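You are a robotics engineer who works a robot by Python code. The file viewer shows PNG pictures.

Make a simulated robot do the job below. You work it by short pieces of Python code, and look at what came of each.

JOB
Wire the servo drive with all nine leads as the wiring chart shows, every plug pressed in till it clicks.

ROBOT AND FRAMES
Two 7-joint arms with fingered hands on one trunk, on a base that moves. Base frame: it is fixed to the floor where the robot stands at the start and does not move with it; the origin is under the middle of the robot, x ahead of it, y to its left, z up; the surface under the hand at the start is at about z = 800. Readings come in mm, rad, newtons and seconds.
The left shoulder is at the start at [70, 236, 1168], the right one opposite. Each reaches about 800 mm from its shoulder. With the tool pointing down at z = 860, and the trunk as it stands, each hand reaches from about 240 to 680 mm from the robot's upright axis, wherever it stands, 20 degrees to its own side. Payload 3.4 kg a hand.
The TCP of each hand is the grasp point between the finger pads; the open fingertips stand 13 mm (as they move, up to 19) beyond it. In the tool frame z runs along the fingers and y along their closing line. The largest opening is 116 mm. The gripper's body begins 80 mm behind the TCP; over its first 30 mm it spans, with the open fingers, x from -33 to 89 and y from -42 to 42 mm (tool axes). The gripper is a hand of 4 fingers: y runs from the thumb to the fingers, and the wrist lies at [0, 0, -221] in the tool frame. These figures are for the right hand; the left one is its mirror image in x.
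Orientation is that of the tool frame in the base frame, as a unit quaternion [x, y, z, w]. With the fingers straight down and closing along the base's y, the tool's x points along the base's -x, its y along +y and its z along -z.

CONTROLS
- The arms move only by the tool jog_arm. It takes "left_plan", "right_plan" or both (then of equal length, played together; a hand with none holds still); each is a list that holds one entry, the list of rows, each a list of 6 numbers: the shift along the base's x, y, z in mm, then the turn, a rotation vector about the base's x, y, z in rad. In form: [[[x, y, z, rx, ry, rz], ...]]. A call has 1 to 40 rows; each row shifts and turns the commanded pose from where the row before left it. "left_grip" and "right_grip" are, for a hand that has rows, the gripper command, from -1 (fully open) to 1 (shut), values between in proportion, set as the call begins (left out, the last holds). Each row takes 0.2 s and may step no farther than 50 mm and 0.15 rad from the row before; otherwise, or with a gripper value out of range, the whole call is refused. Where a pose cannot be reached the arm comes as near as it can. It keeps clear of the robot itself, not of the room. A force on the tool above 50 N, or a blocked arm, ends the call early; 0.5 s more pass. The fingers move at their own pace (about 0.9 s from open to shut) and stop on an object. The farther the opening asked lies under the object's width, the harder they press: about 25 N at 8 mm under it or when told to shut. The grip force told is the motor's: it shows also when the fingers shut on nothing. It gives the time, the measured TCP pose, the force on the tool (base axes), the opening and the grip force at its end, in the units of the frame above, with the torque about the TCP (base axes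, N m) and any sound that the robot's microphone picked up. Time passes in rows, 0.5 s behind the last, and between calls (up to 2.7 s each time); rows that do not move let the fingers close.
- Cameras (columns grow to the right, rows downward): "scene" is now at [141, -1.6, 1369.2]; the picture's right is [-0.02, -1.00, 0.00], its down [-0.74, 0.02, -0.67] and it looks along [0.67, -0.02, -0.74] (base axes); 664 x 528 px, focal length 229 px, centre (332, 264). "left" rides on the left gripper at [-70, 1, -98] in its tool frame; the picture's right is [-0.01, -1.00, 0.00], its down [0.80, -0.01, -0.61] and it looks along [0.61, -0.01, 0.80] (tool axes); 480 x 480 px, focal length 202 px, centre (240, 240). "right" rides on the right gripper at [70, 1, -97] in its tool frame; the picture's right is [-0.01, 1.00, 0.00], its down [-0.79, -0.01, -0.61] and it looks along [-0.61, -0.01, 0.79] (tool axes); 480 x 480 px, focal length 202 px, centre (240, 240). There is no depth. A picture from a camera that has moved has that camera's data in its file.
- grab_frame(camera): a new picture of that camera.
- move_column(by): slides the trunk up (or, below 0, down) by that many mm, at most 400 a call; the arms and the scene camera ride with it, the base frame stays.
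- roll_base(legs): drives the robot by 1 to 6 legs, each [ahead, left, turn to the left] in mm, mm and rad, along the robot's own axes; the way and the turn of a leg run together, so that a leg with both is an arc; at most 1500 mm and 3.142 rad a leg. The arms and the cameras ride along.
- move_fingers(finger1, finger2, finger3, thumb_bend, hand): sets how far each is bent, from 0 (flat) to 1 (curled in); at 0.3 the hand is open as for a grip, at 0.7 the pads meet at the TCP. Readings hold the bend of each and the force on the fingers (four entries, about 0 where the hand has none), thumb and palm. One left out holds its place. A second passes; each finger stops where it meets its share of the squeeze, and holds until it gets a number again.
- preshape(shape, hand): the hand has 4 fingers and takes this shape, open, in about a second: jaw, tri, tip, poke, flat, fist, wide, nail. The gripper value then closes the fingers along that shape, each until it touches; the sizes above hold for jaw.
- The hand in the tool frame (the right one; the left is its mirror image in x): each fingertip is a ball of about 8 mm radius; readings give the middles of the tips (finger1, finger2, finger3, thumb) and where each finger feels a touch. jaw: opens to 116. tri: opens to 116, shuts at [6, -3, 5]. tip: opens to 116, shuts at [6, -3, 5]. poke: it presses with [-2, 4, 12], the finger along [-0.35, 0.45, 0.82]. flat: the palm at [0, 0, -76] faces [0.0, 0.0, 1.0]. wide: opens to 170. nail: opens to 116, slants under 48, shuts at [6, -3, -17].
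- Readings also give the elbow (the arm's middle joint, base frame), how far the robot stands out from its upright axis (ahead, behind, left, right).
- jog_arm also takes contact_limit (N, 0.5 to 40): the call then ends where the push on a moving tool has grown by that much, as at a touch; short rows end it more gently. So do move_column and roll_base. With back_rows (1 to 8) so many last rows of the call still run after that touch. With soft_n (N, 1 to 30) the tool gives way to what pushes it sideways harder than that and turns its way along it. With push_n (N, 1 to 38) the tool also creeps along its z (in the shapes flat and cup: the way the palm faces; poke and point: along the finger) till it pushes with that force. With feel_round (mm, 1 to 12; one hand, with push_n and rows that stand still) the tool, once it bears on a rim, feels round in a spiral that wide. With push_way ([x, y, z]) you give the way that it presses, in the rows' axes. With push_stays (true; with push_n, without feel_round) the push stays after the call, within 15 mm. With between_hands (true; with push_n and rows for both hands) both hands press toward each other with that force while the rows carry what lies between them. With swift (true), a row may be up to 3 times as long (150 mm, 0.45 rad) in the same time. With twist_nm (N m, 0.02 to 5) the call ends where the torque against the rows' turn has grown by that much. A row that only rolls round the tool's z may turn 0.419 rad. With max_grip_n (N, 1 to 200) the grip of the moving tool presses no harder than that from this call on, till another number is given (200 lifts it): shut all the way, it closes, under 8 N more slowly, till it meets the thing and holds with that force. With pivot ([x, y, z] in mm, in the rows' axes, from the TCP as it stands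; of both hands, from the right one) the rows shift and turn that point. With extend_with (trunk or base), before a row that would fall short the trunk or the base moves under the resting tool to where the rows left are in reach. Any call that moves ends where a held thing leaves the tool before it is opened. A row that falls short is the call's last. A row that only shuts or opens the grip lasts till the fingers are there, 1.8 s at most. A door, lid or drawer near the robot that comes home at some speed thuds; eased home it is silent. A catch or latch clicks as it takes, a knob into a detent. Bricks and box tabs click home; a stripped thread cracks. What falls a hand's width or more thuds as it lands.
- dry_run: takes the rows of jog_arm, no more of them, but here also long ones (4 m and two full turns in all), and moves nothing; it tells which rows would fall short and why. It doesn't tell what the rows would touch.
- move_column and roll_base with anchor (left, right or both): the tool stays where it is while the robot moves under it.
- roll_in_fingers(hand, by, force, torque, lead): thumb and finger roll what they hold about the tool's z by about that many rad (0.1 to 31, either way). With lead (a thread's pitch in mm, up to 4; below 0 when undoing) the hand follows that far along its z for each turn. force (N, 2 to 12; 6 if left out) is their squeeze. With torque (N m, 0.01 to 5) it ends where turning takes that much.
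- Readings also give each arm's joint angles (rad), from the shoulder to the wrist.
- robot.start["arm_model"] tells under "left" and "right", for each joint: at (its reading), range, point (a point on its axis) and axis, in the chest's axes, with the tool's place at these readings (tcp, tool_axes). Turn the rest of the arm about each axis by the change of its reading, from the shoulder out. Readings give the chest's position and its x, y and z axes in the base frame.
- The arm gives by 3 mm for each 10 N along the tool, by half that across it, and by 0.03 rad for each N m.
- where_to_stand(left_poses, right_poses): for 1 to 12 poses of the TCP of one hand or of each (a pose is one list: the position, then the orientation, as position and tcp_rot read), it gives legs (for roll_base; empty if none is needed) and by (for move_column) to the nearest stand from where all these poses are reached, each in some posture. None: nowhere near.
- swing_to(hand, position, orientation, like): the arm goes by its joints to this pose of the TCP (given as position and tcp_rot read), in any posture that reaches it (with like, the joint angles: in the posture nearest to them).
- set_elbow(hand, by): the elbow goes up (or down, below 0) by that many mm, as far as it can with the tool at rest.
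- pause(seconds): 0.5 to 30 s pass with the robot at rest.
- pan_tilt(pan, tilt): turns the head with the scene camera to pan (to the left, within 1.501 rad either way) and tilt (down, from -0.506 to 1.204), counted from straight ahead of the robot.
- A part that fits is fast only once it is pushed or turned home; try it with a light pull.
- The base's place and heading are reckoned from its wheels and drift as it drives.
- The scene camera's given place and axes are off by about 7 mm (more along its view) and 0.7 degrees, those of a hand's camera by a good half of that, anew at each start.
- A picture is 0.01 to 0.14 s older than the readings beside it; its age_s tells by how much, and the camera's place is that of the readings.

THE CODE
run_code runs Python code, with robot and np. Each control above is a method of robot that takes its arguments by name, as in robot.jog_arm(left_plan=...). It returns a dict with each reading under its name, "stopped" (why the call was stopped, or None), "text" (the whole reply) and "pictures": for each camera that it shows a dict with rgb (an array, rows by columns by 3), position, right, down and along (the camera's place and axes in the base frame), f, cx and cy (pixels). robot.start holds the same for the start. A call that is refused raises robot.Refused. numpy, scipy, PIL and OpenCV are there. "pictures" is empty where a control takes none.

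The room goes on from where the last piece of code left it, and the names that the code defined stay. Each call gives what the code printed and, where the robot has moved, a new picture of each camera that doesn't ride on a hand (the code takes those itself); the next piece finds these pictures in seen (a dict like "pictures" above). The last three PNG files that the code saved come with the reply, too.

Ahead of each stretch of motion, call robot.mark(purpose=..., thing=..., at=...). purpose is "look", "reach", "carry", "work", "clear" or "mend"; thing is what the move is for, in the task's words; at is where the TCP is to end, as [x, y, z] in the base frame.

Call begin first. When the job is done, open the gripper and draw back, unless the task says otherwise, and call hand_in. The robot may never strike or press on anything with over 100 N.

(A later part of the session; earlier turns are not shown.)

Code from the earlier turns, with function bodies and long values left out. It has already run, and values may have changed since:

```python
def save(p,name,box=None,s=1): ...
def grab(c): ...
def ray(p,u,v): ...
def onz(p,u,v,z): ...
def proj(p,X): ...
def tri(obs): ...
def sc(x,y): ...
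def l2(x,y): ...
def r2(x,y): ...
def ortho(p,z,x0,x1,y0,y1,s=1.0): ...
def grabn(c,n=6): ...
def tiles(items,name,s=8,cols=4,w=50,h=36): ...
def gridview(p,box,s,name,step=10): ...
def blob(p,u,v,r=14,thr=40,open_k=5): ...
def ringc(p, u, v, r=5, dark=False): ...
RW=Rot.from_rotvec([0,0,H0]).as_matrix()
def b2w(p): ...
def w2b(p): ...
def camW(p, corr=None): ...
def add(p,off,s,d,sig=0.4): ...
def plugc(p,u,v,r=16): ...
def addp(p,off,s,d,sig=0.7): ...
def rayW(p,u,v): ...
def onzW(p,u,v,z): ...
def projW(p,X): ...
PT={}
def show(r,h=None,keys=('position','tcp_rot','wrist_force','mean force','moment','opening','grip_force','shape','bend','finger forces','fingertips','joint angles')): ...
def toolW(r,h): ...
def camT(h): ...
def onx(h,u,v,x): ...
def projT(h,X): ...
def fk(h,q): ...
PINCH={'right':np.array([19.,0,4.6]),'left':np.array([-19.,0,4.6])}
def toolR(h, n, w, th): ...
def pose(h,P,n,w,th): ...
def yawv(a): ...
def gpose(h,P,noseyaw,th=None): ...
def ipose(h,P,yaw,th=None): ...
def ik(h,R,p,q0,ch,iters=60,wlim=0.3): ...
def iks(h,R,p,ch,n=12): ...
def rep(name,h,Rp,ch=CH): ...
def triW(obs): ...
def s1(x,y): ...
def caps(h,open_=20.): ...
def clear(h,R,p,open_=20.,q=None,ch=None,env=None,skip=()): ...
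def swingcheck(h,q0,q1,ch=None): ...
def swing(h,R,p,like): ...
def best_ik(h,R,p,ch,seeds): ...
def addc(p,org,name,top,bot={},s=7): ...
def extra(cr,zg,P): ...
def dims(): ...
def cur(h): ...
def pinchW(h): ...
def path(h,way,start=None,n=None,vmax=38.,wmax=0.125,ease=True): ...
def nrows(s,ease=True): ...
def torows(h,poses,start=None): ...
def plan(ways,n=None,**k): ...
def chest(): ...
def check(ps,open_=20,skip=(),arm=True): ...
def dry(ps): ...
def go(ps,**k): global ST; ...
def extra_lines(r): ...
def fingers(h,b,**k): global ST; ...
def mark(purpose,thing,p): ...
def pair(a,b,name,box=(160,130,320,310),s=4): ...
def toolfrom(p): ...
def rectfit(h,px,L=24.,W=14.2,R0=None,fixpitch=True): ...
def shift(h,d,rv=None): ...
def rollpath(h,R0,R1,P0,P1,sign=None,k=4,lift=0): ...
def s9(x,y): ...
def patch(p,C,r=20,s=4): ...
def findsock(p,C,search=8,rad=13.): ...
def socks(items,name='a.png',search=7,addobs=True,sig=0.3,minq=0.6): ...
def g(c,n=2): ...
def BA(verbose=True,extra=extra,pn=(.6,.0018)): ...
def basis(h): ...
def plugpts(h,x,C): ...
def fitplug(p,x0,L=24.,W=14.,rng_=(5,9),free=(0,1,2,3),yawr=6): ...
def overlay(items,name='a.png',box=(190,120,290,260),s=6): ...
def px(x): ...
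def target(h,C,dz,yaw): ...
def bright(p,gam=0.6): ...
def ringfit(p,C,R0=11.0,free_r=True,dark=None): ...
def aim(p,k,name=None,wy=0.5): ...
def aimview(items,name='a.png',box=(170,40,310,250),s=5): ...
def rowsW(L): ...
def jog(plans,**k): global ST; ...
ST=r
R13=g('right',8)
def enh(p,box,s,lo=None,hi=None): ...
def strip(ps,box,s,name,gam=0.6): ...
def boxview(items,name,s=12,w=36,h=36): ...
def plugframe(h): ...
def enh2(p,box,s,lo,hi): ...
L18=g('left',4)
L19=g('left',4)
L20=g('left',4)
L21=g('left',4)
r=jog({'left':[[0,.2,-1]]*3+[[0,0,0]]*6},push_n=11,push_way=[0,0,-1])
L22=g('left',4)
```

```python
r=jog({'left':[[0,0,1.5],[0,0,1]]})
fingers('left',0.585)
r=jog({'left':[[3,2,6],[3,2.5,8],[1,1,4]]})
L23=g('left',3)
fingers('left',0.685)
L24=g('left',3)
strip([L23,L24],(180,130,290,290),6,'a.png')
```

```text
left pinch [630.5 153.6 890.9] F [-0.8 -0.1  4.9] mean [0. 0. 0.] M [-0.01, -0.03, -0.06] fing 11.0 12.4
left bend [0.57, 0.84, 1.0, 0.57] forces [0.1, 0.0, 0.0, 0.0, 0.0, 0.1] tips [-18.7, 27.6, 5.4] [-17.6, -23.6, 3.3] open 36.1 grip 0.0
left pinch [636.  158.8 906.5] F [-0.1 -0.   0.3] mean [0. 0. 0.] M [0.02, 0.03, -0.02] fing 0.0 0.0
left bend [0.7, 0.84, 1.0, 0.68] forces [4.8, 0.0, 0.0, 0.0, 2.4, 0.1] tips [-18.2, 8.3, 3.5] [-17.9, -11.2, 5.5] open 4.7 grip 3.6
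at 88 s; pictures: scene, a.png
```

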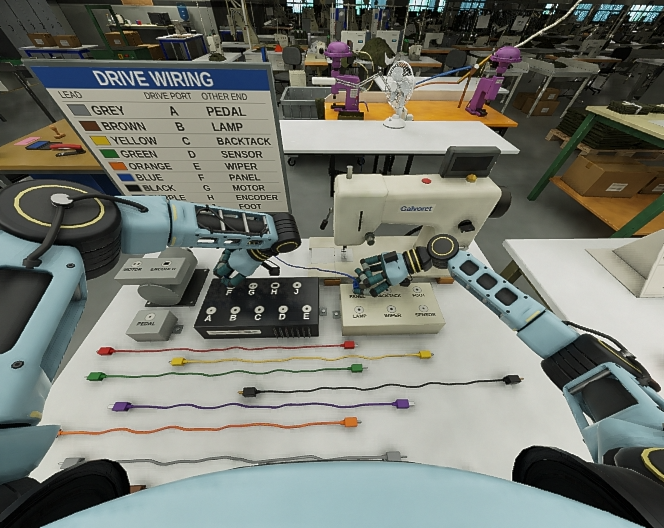

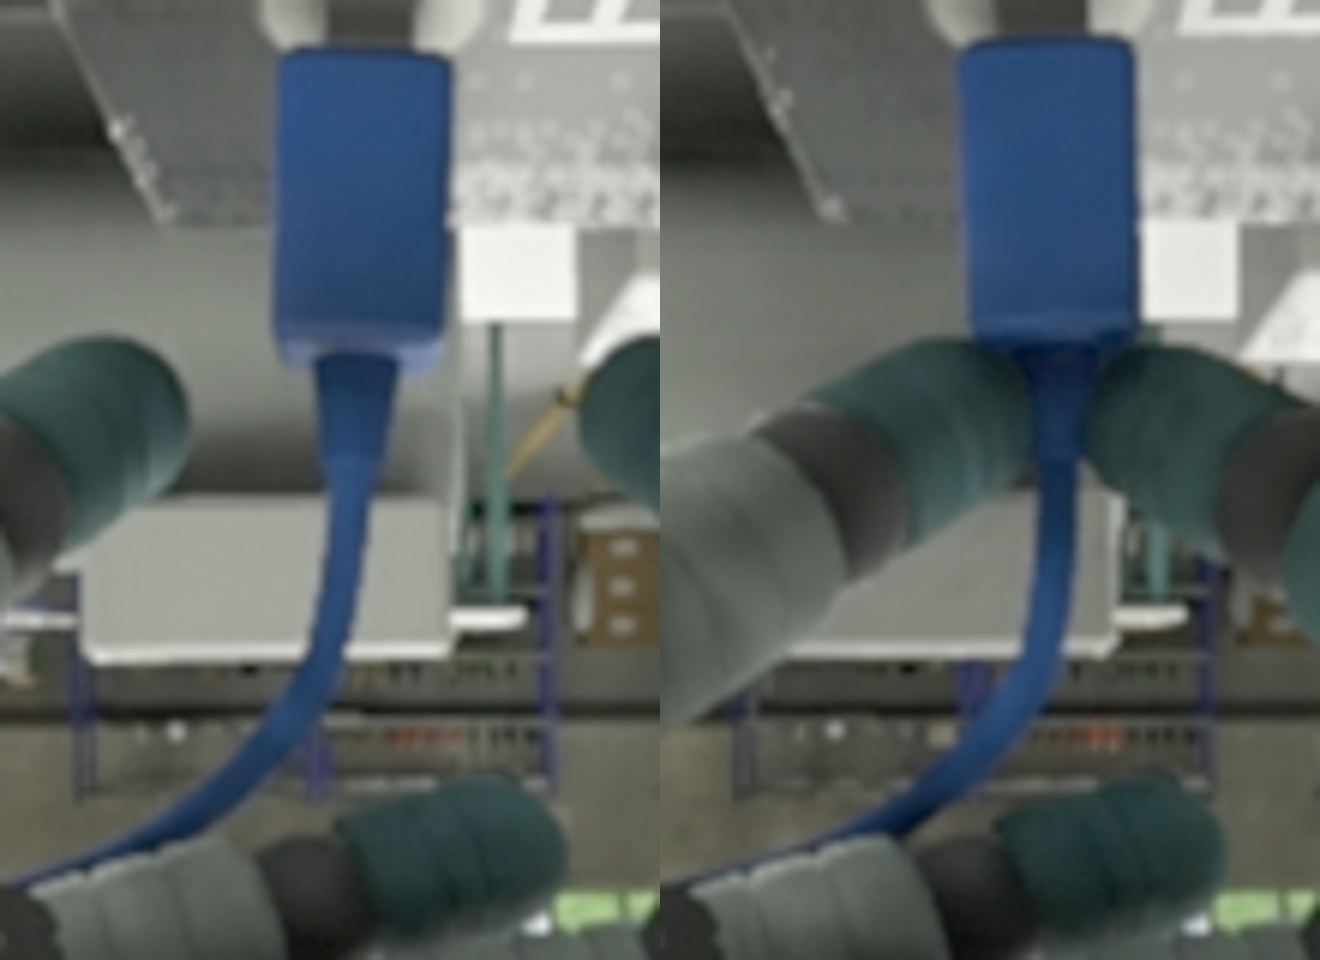

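```python
r=jog({'left':[[.5,.4,-1.5],[0,.4,-1.5],[0,0,-1.5]]+[[0,0,0]]*6},push_n=20,push_way=[0,0,-1])
L25=g('left',3)
strip([L24,L25],(180,100,290,260),6,'a.png')
print([k for k in r.keys() if not k.startswith('left') and not k.startswith('right')])
```

```text
left pinch [635.9 160.7 887.5] F [0.1 0.2 6.9] mean [-1.2 -0.1  6. ] M [-0.06, -0.0, 0.02] fing 4.0 4.2
  > heard: snap
['stopped', 'text', 'time', 'trunk travel left (down, up)', 'robot x, y, heading', 'stands out', 'chest position', 'chest axes', 'head pan, tilt', 'heard', 'pictures']
at 91 s; pictures: scene, a.png
```

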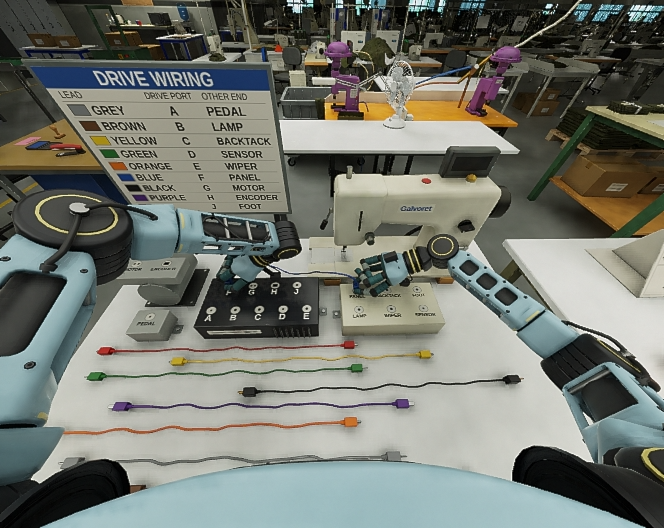

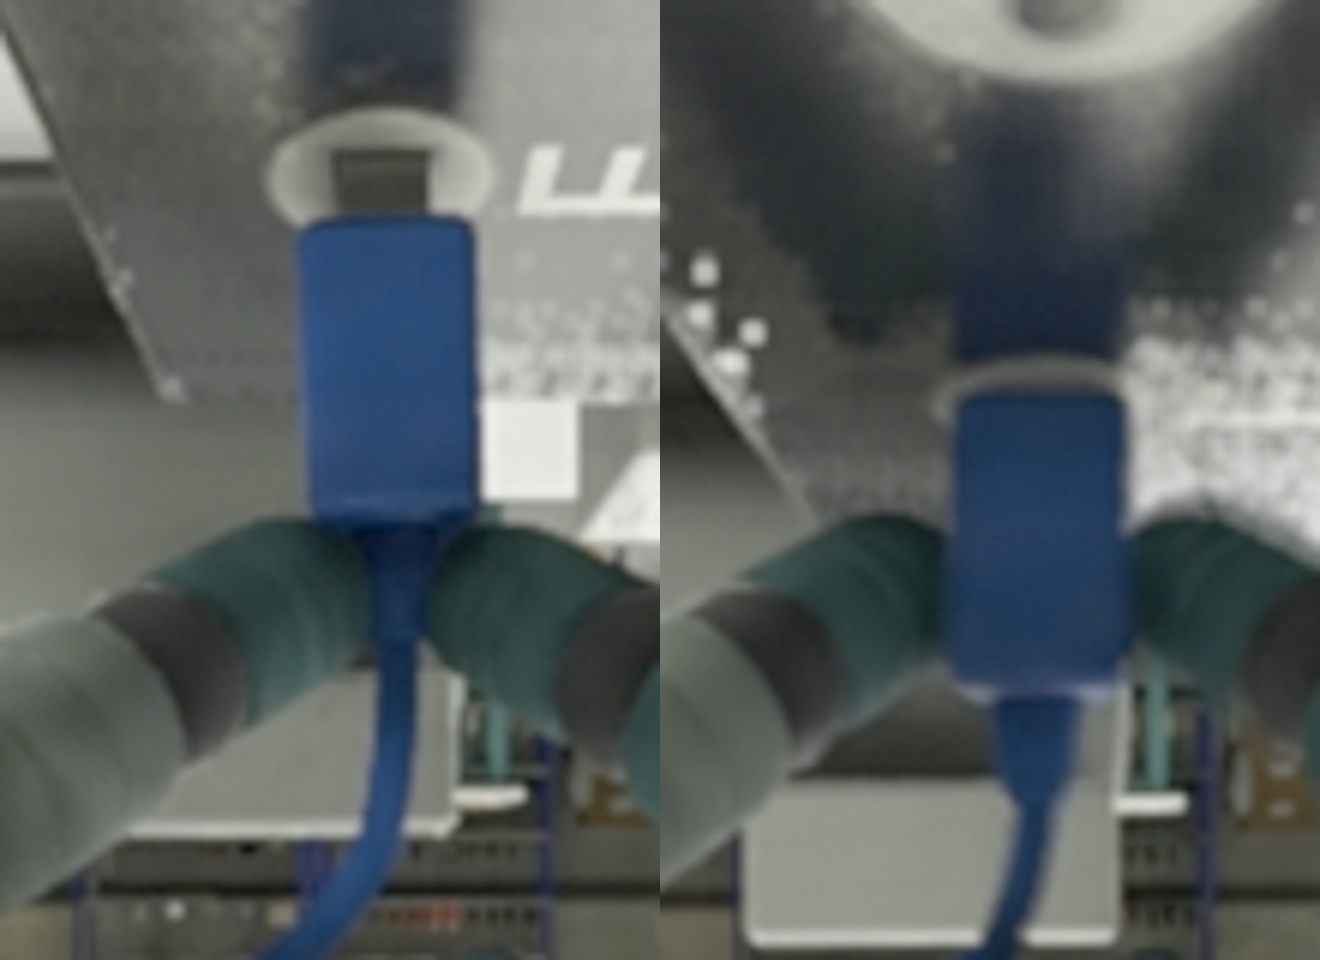

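```python
L25=g('left',3)
r=jog({'left':[[0,0,2.5],[0,0,2],[0,0,1]]+[[0,0,0]]*3})
L26=g('left',3)
strip([L25,L26],(180,100,290,260),6,'a.png')
```

```text
left pinch [635.  161.2 890.4] F [-2.8 -0.3  1. ] mean [-3.  -0.2  0.1] M [0.06, 0.12, -0.04] fing 5.8 8.5
at 93 s; pictures: scene, a.png
```

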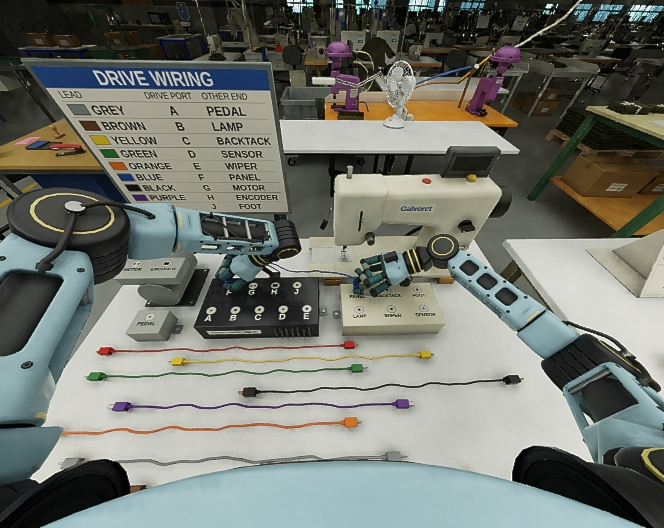

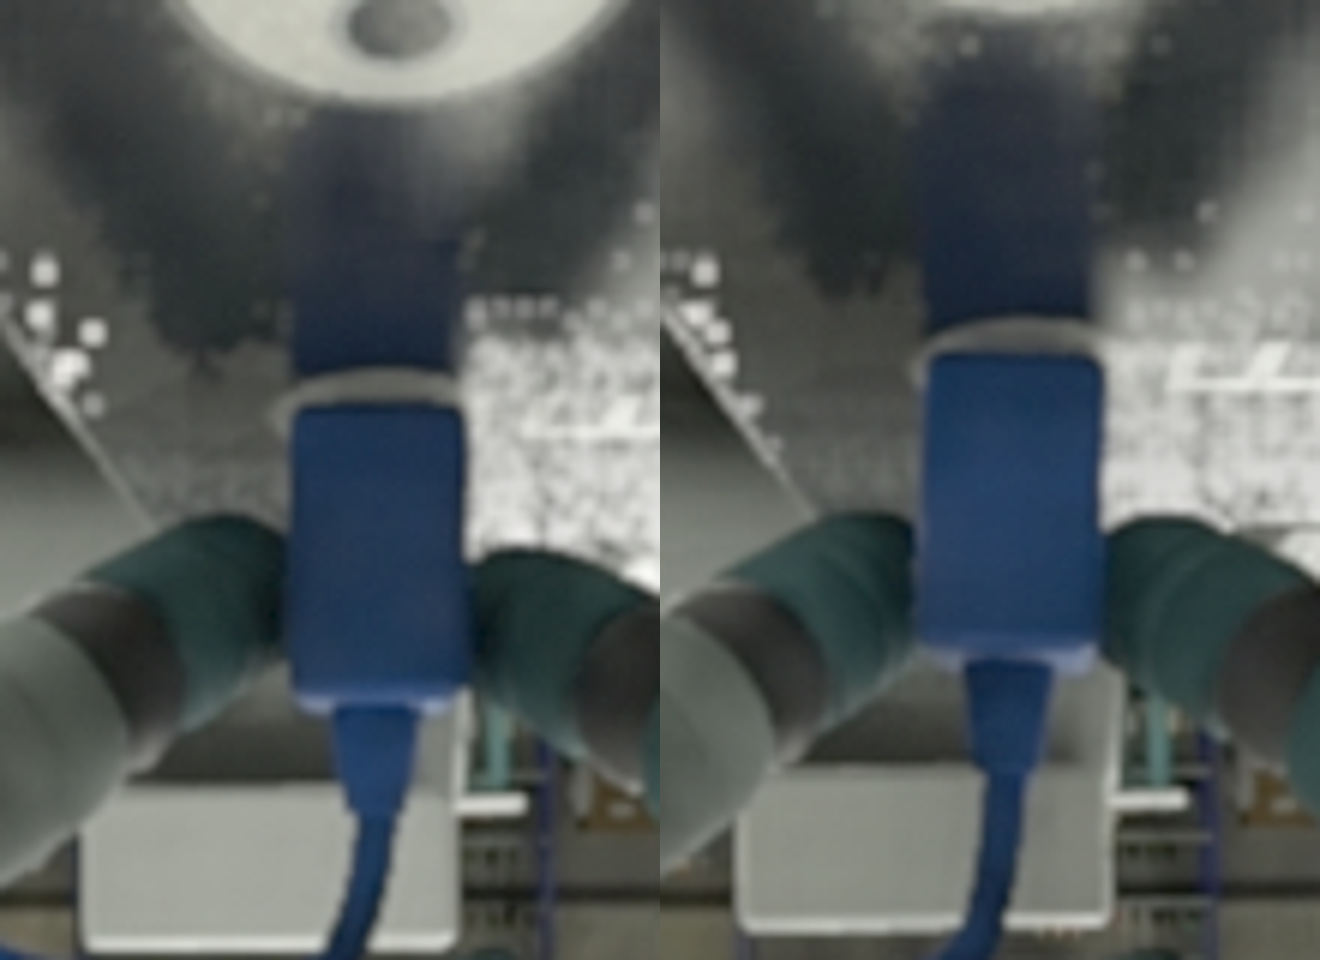

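```python
r=jog({'left':[[1,0,1.5],[0,0,1]]+[[0,0,0]]*3})
L27=g('left',3)
strip([L26,L27],(180,100,290,260),6,'a.png')
```

```text
left pinch [636.8 161.2 890.3] F [-4.7 -1.1 -1.1] mean [-4.  -1.2 -0.8] M [0.04, 0.1, -0.04] fing 5.5 9.0
at 94 s; pictures: scene, a.png
```

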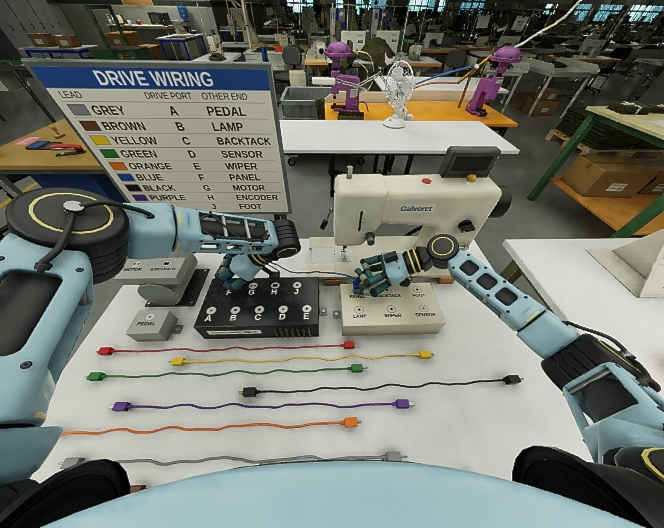

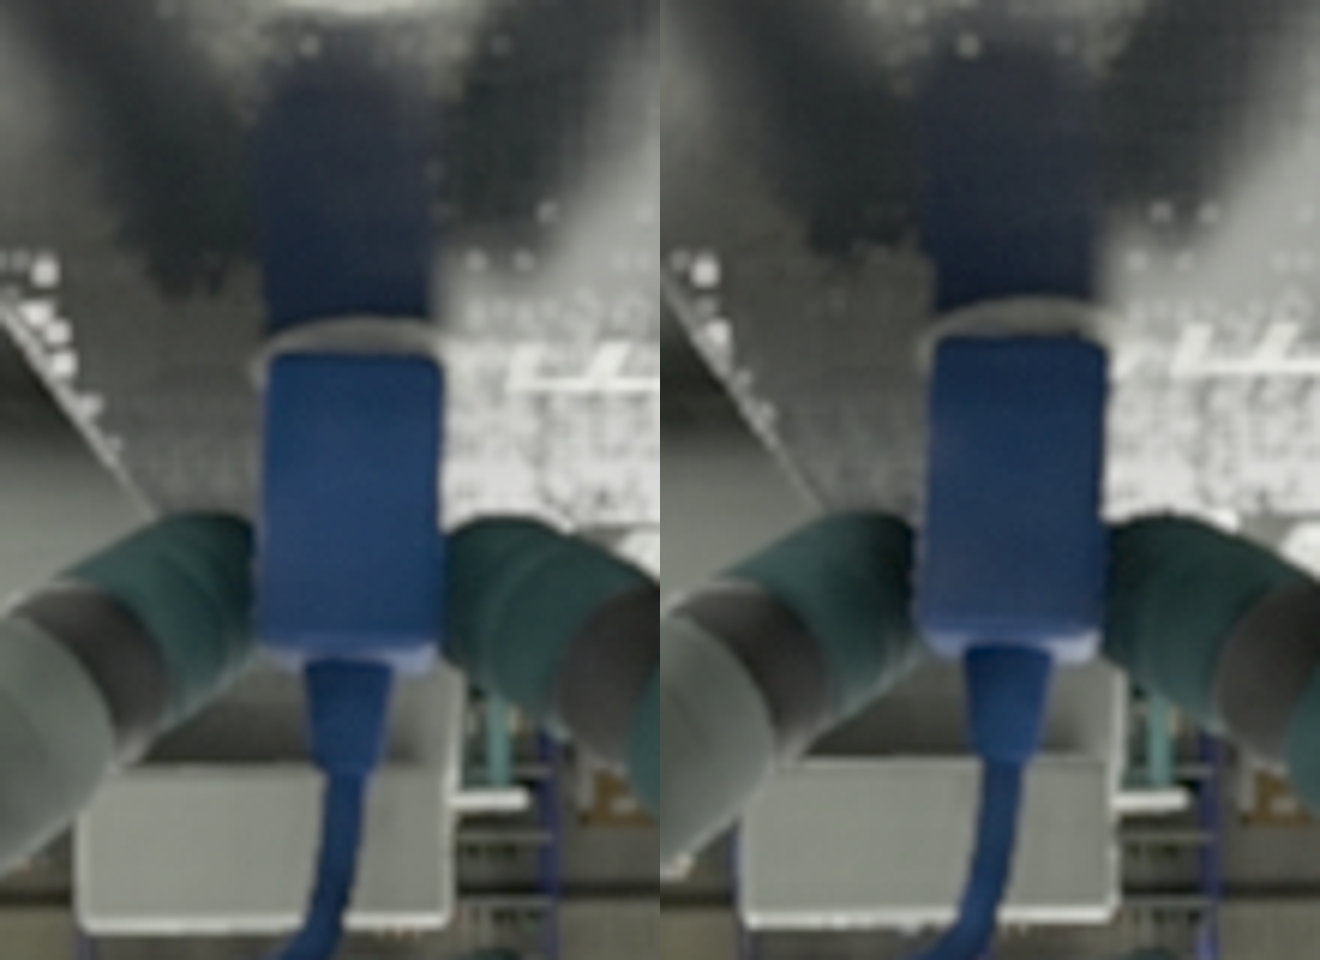

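```python
mark('clear','blue plug in F',pinchW('left'))
fingers('left',0.585)
mark('work','blue plug into PANEL',pinchW('right')+[0,-5,-4])
r=jog({'right':[[0,-1.3,0]]*4+[[0,0,0]]*5},push_n=5.5,push_way=[0,0,-1])
R28=g('right',3)
strip([R13,R28],(200,130,310,260),6,'a.png')
```

```text
left bend [0.58, 0.84, 1.0, 0.58] forces [0.1, 0.0, 0.1, 0.0, 0.0, 0.0] tips [-18.5, 25.0, 3.6] [-19.6, -26.4, 4.4] open 36.7 grip 0.0
right pinch [ 632.1 -187.6  881.5] F [1.1 1.7 4.9] mean [0.5 1.9 5.3] M [0.02, 0.05, 0.01] fing 7.0 8.1
at 97 s; pictures: scene, a.png
```

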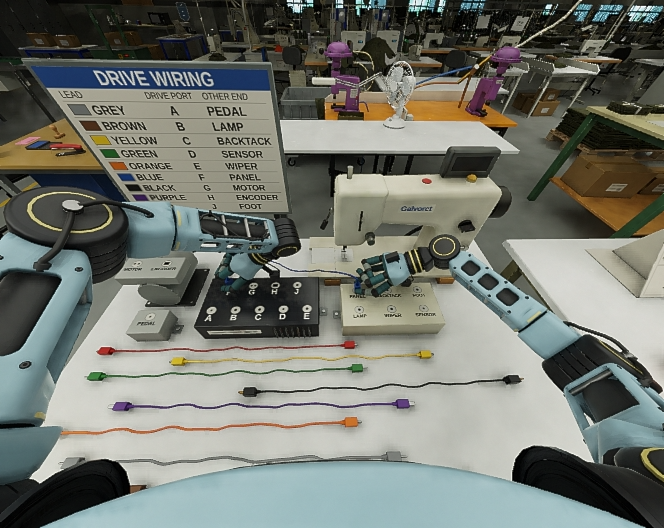

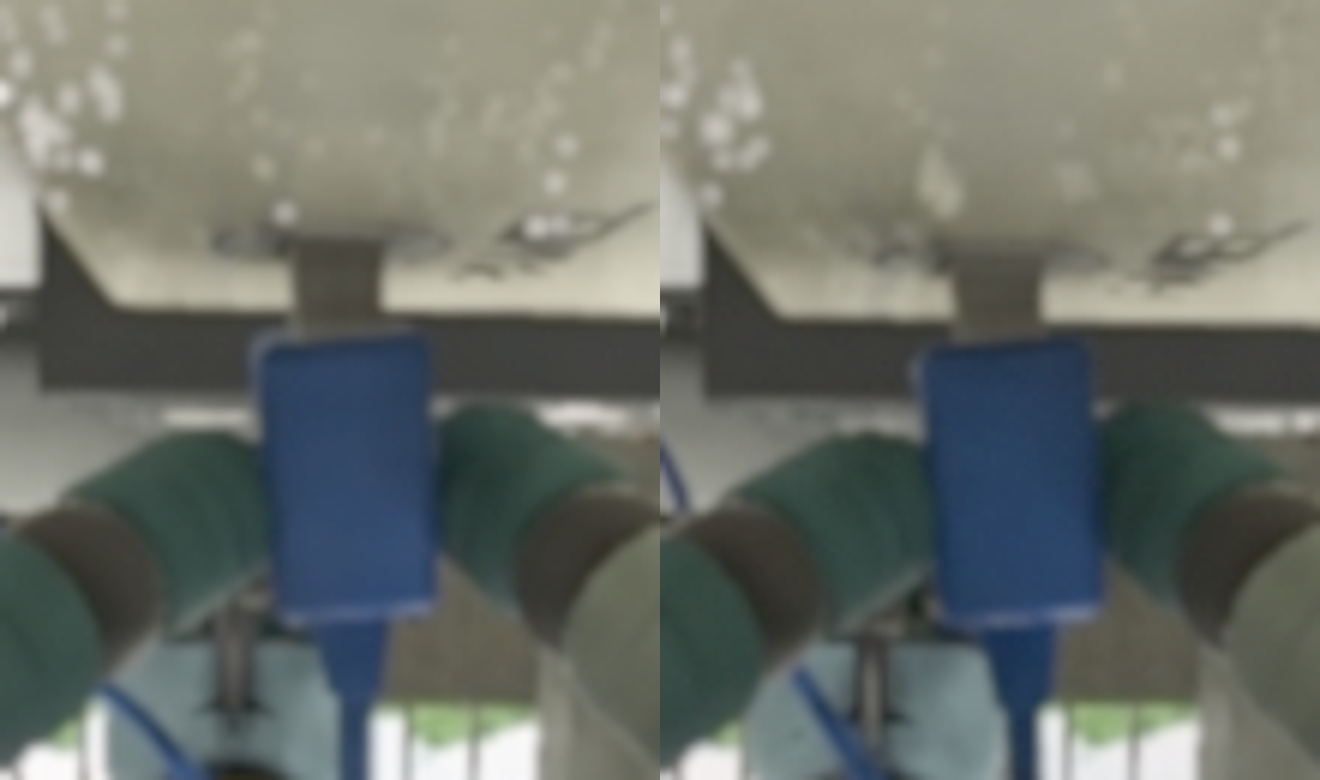

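```python
r=jog({'right':[[.8,.6,0],[.8,.6,0]]+[[0,0,0]]*4},push_n=6.8,push_way=[0,0,-1])
R29=g('right',2)
fingers('right',0.57)
R30=g('right',2)
strip([R28,R29,R30],(200,130,310,260),4,'a.png')
```

```text
right pinch [ 633.3 -187.9  881.2] F [0.1 0.9 6.8] mean [-0.8  1.3  5.9] M [0.01, 0.1, -0.01] fing 7.6 7.9
right bend [0.56, 0.84, 1.0, 0.56] forces [0.0, 0.0, 0.1, 0.0, 0.1, 0.0] tips [19.4, 28.7, 4.7] [18.5, -27.8, 5.2] open 41.5 grip 0.1
at 100 s; pictures: scene, a.png
```

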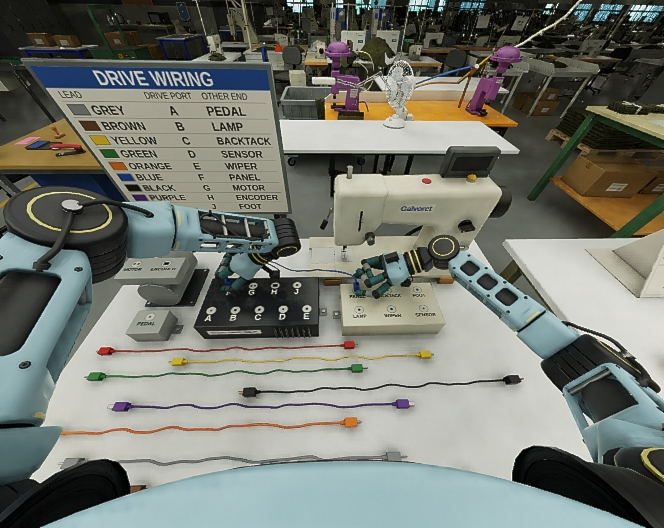

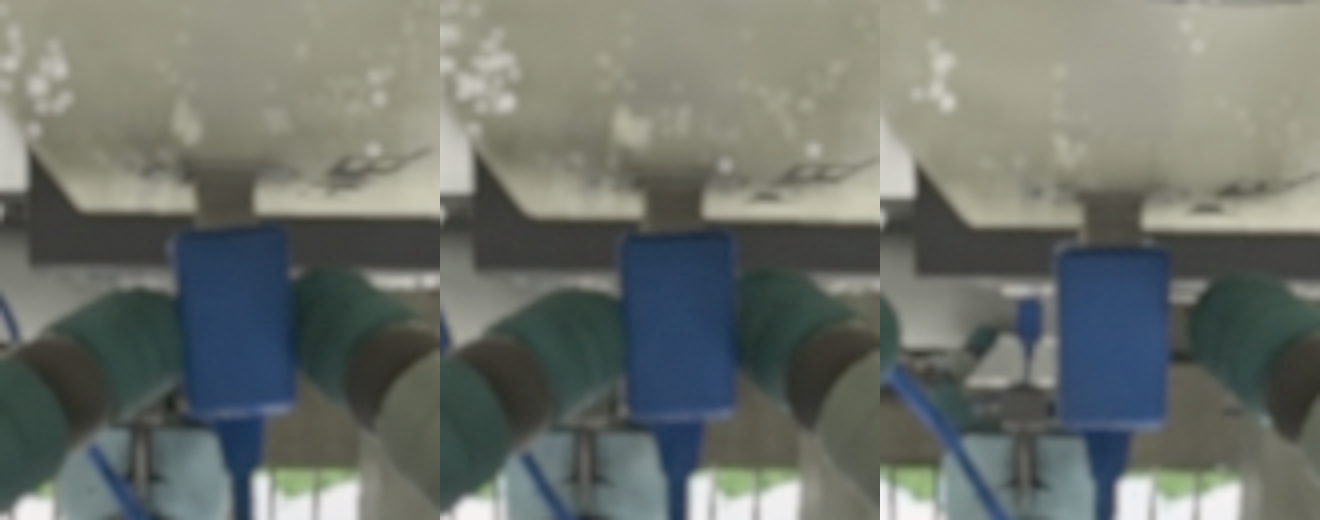

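```python
r=jog({'right':[[-4,1,8],[-4,1,10],[-1.3,.5,4.5]]})
fingers('right',0.695)
R31=g('right',2)
r=jog({'right':[[0,0,-2]]*7+[[0,0,0]]*2},contact_limit=24)
R32=g('right',2)
strip([R31,R32],(185,110,295,270),6,'a.png')
```

```text
right pinch [ 623.4 -187.6  901.3] F [ 0.3 -0.1 -0.3] mean [0. 0. 0.] M [0.02, -0.04, 0.0] fing 0.0 0.0
right bend [0.67, 0.84, 1.0, 0.69] forces [0.1, 0.0, 0.0, 0.0, 0.0, 0.0] tips [18.4, 11.9, 4.7] [17.9, -10.3, 4.7] open 7.3 grip 0.1
right pinch [ 624.2 -188.4  892.8] F [-2.8 -2.8 13.1] mean [-1.7 -2.2 13.2] M [-0.1, 0.12, 0.03] fing 11.0 3.4
  > heard: snap
at 104 s; pictures: scene, a.png
```

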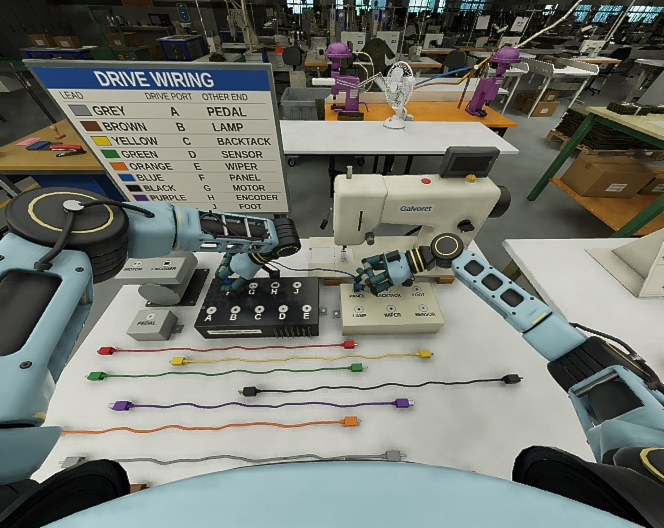

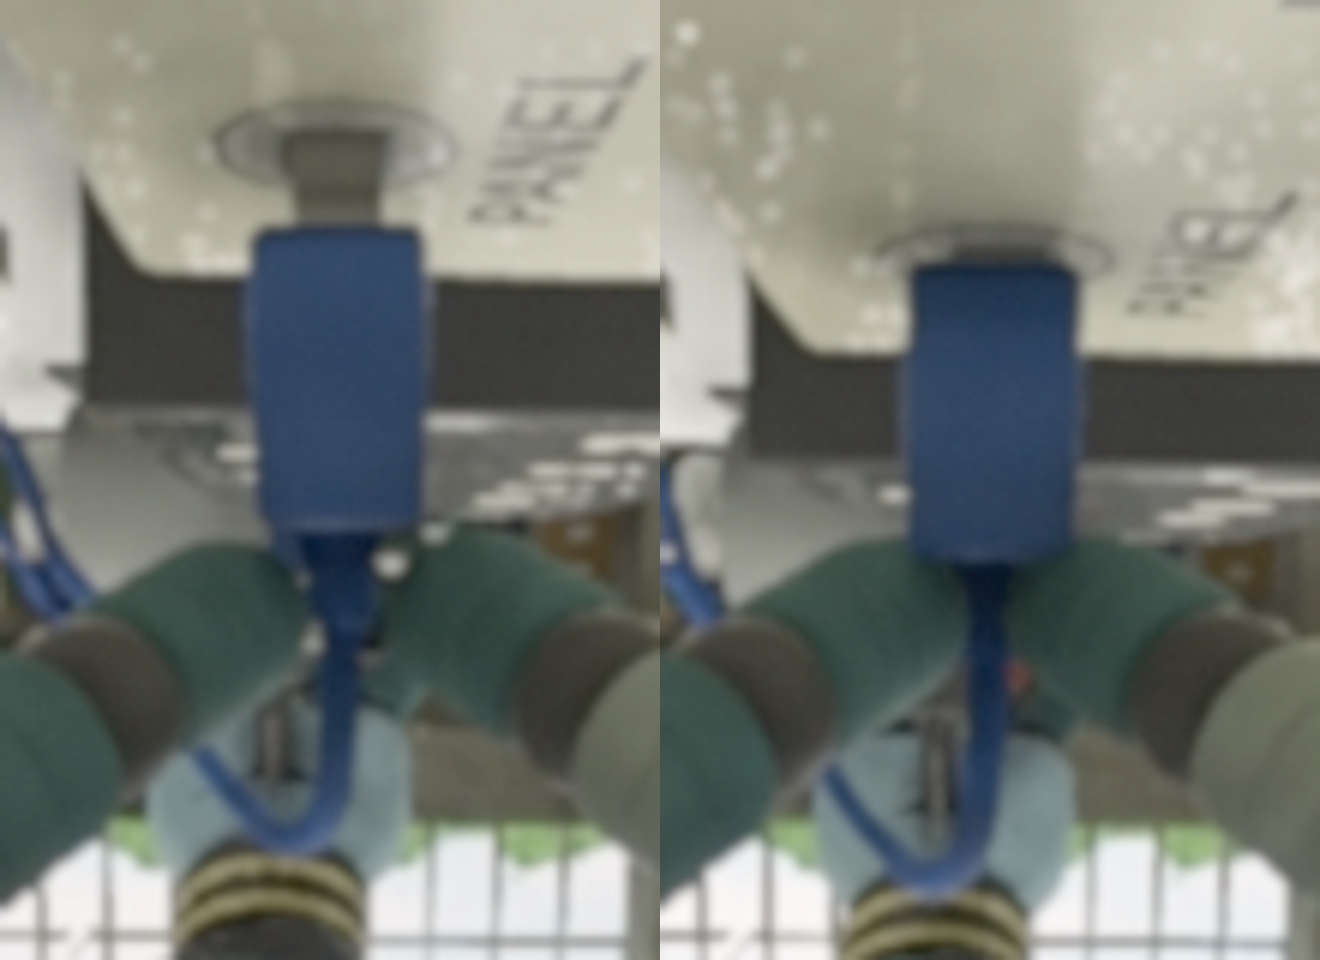

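```python
R33=g('right',2)
r=jog({'right':[[.3,1,-1.2],[0,.8,-1.2]]+[[0,0,0]]*3})
R34=g('right',3)
strip([R33,R34],(185,110,295,270),6,'a.png')
```

```text
right pinch [ 623.7 -187.8  891.9] F [-2.5 -4.7 17.5] mean [-3.  -4.5 17.2] M [-0.2, 0.13, 0.0] fing 14.1 5.3
at 105 s; pictures: scene, a.png
```

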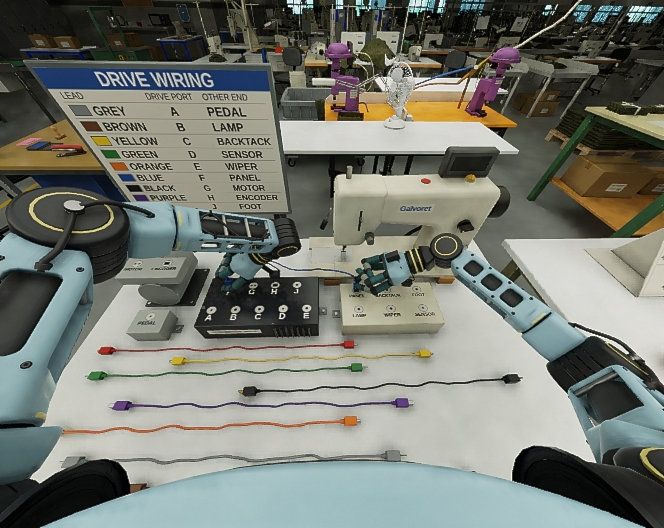

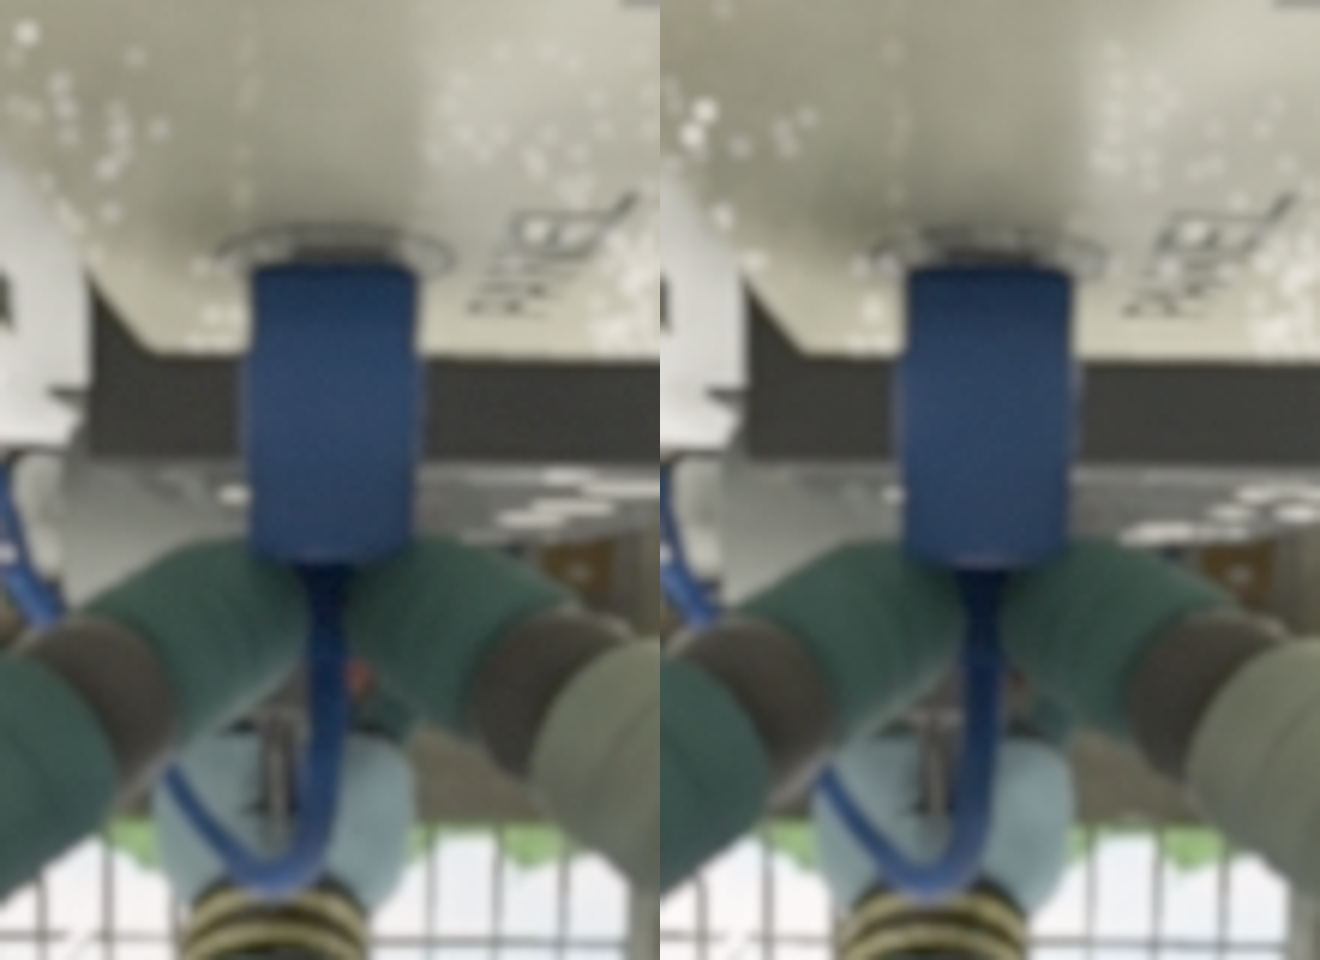

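```python
r=jog({'right':[[-.5,-.5,2],[0,0,2]]})
fingers('right',0.73)
r=jog({'right':[[0,0,2],[0,0,2]]+[[0,0,0]]*3})
R35=g('right',3)
strip([R34,R35],(185,110,295,270),6,'a.png')
```

```text
right pinch [ 623.7 -187.7  892.4] F [-2.6 -3.7 10.8] mean [0. 0. 0.] M [-0.13, 0.03, 0.03] fing 8.7 3.2
right bend [0.69, 0.84, 1.0, 0.7] forces [9.4, 0.1, 0.0, 0.1, 9.9, 0.1] tips [19.0, 9.0, 3.7] [19.8, -6.9, 4.6] open 1.6 grip 9.4
right pinch [ 625.  -185.9  893.5] F [ 1.5 -1.3  0.4] mean [ 1.2 -2.7  1.1] M [-0.06, -0.04, -0.01] fing 6.5 8.0
at 108 s; pictures: scene, a.png
```

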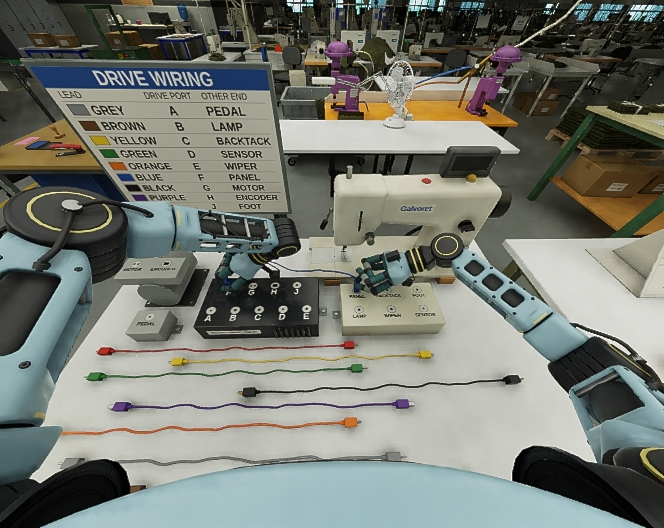

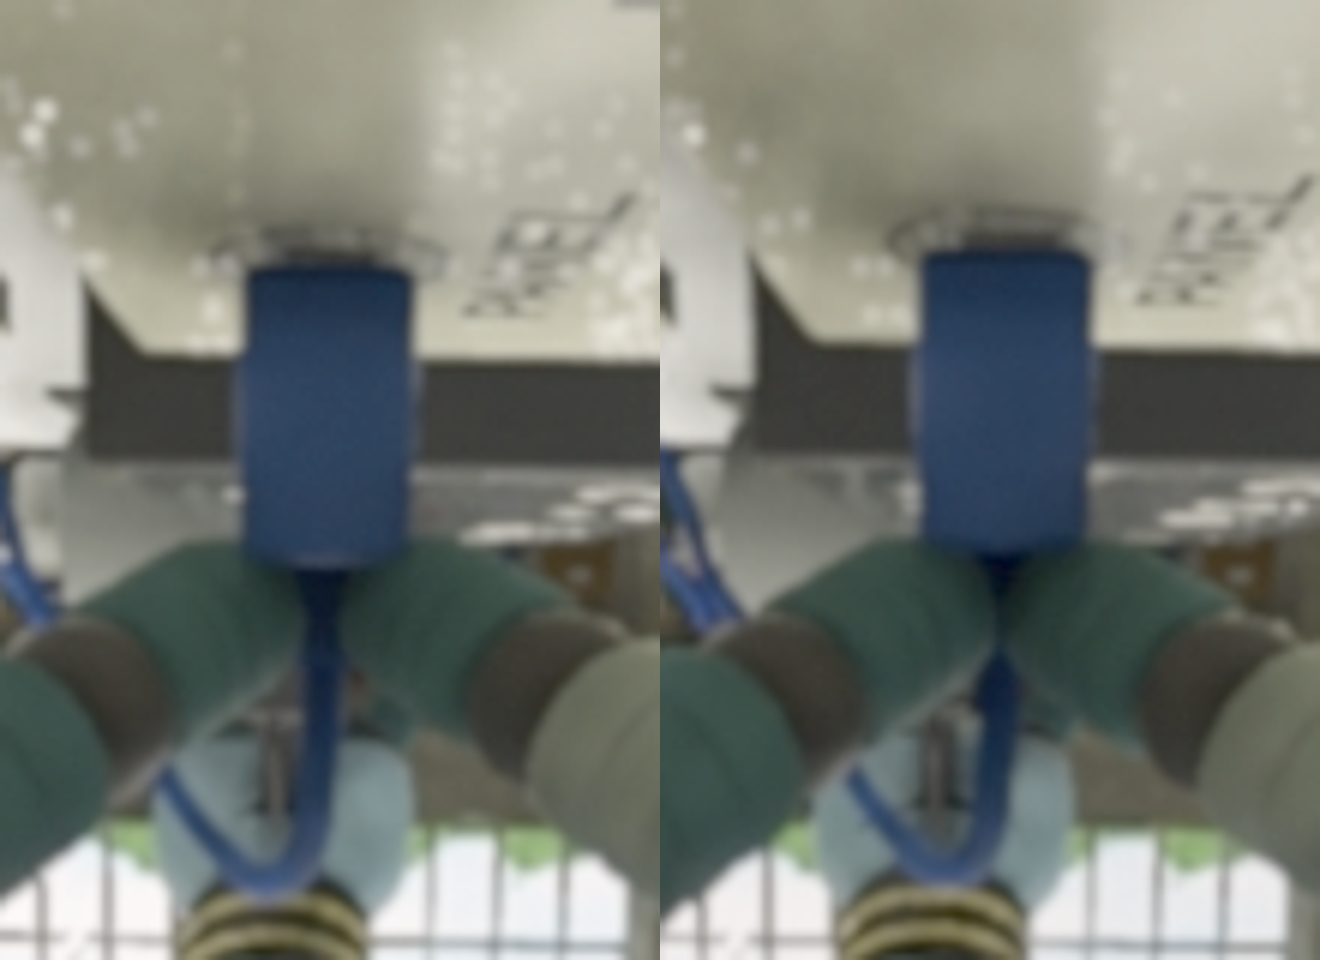

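```python
fingers('right',0.6)
r=jog({'right':[[-.5,2,-6],[-.5,1.5,-7],[0,0,-3]]})
fingers('right',0.69)
R36=g('right',2)
r=jog({'right':[[0,0,2],[0,0,2]]+[[0,0,0]]*3})
R37=g('right',3)
strip([R36,R37],(185,110,295,270),6,'a.png')
```

```text
right bend [0.6, 0.84, 1.0, 0.6] forces [0.1, 0.0, 0.0, 0.1, 0.0, 0.0] tips [19.3, 21.8, 5.2] [19.0, -22.7, 4.8] open 30.8 grip 0.1
right pinch [ 622.4 -182.1  876.2] F [-0.5  0.3  1.6] mean [0. 0. 0.] M [0.02, 0.03, -0.01] fing 0.1 0.1
right bend [0.63, 0.84, 1.0, 0.68] forces [8.1, 0.1, 0.0, 0.1, 16.0, 0.0] tips [19.3, 17.4, 7.7] [19.2, -10.3, 4.5] open 11.3 grip 12.0
right pinch [ 625.9 -181.7  879.1] F [ 8.3  0.1 -4.9] mean [ 7.5  0.1 -4.5] M [0.04, -0.18, 0.15] fing 7.6 14.6
at 113 s; pictures: scene, a.png
```

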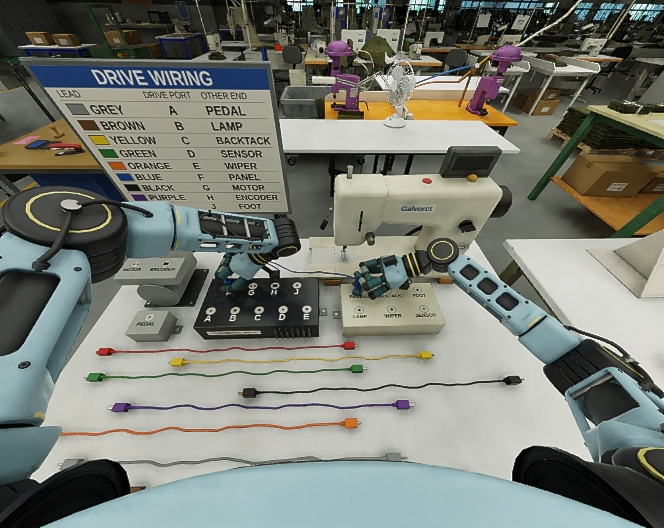

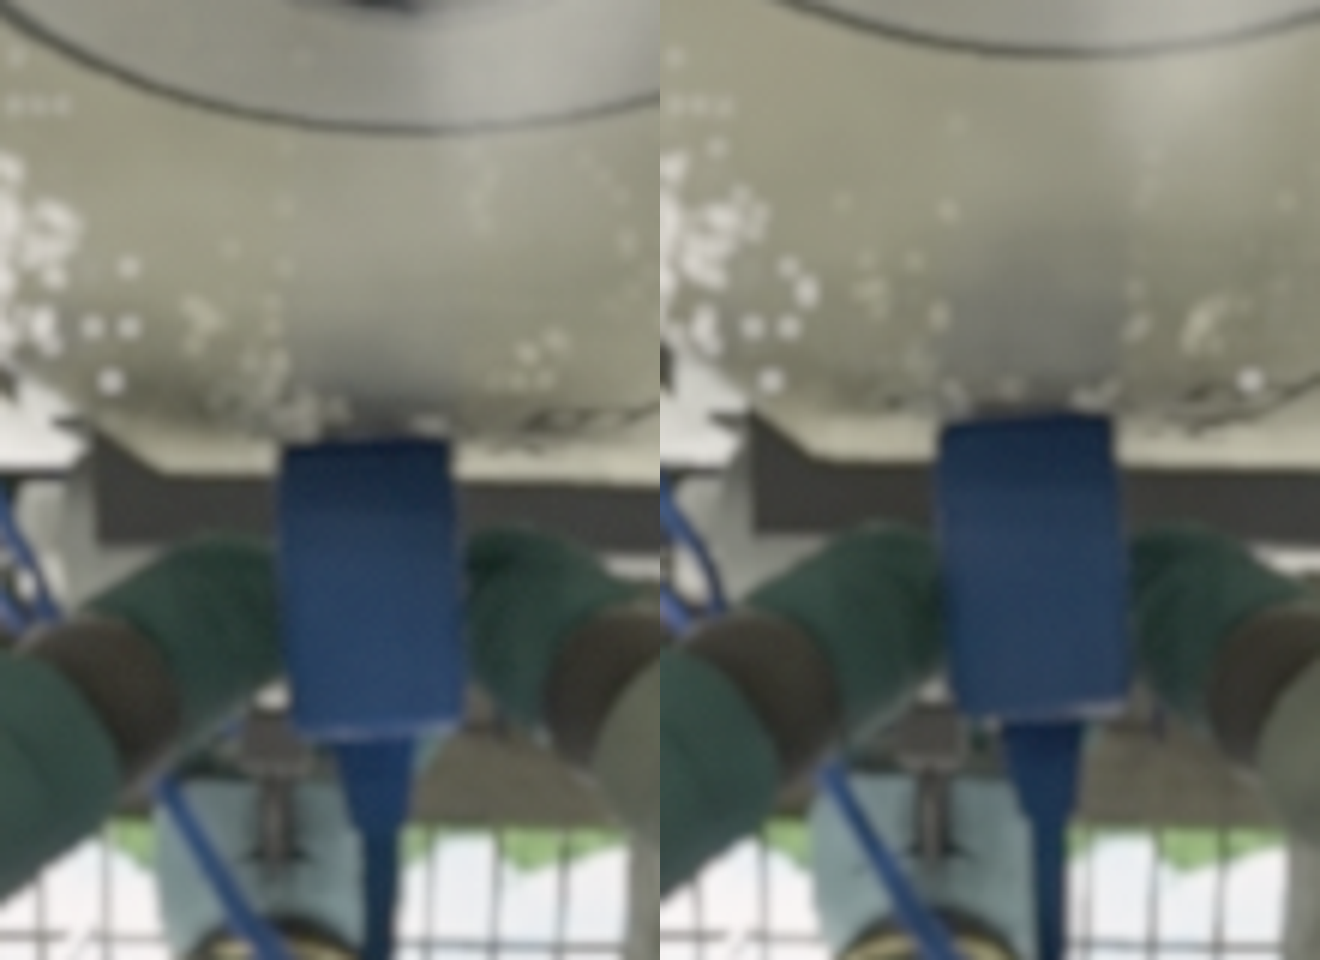

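```python
mark('clear','blue plug in PANEL',pinchW('right')+[-5,-35,25])
def fing2(h,f1,tb):
    global ST
    k={}
    if f1 is not None: k['finger1']=f1
    if tb is not None: k['thumb_bend']=tb
    ST=r=robot.move_fingers(hand=h,**k)
    print(h,'bend',r[h+'_bend'],'forces',r[h+'_finger forces'],'tips',r[h+'_fingertips'][0],r[h+'_fingertips'][3],'F',RW.T@np.array(r[h+'_mean force'])); extra_lines(r)
fing2('right',0.585,0.565)
TH=np.radians(30); THH={'left':TH,'right':TH}
def grasp(h,k,yaw,zp,back=6.5,off=8.5,dz=0):
    n=yawv(yaw); R=toolR(h,n,[0,0,1],THH[h])
    P=np.array([PT[k][0],PT[k][1],zp+dz])-back*n+off*R[:,1]
    return R,P-R@PINCH[h]
GL=grasp('left','blackL',92,810,dz=26);GR=grasp('right','blackR',-89.6,810,dz=26)
print(PT['blackL'],PT['blackR'],GL[0][:,1],GR[0][:,1])
def back(h,d,extra=(0,0,0)):
    R,p=cur(h); return R,p-d*R[:,2]+np.array(extra,float)
def Pof(h,Rp): return Rp[1]+Rp[0]@PINCH[h]
bl=back('left',45,(0,0,8)); br=back('right',45,(-4,0,8))
wl=[bl]+rollpath('left',bl[0],GL[0],Pof('left',bl),Pof('left',GL)+[0,0,40],sign=-1,lift=70)+[GL]
wr=[br]+rollpath('right',br[0],GR[0],Pof('right',br),Pof('right',GR)+[0,0,40],lift=50)+[GR]
ps=plan({'left':wl,'right':wr},wmax=0.145,vmax=30)
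check(ps,30);dry(ps)
for h in ps: print([Pof(h,x).round(0).tolist() for x in ps[h][::3]])
```

```text
right bend [0.58, 0.84, 1.0, 0.56] forces [0.0, 0.1, 0.0, 0.1, 0.1, 0.1] tips [19.6, 25.3, 5.4] [19.0, -27.6, 4.7] F [ 1.7  0.3 -1.4]
[387.3  71.2 810.1] [ 400.3 -533.   810.1] [-1. -0. -0.] [-1. -0.  0.]
left 26 rows; clearance (25.8, 'drive', 'tip', 0) margin 0.17 err 0.0 [1.68, 0.24, -2.19, 2.23, 1.52, -1.51, -1.14]
right 26 rows; clearance (9.1, 'mach', 'cam', 0) margin 0.02 err 43.8 [-0.02, 1.63, -0.65, 2.48, 0.77, -1.58, -2.08]
right hand would fall short: row 20, 21, 22 (row 20: joint 4 at its end (1 is at the shoulder); short by 8.0 mm and 0.017 rad; another posture of the arm reaches the last pose; with extend_with the robot looks for a place from which the rows are in reach)
left fingertips at the last pose, as now bent (base frame): [[614.0, 141.0, 836.0], [642.0, 93.0, 835.0], [611.0, 84.0, 859.0], [664.0, 134.0, 836.0]]
right fingertips at the last pose, as now bent (base frame): [[524.0, -442.0, 837.0], [567.0, -405.0, 836.0], [539.0, -386.0, 861.0], [576.0, -450.0, 838.0]]
[[638.0, 150.0, 904.0], [629.0, 119.0, 943.0], [584.0, 113.0, 962.0], [547.0, 104.0, 969.0], [511.0, 96.0, 972.0], [474.0, 87.0, 960.0], [438.0, 78.0, 935.0], [393.0, 68.0, 905.0], [379.0, 64.0, 851.0]]
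[[623.0, -189.0, 885.0], [615.0, -234.0, 914.0], [578.0, -279.0, 932.0], [541.0, -326.0, 939.0], [506.0, -374.0, 942.0], [471.0, -421.0, 932.0], [435.0, -468.0, 913.0], [397.0, -519.0, 890.0], [392.0, -527.0, 846.0]]
at 114 s; pictures: scene
```

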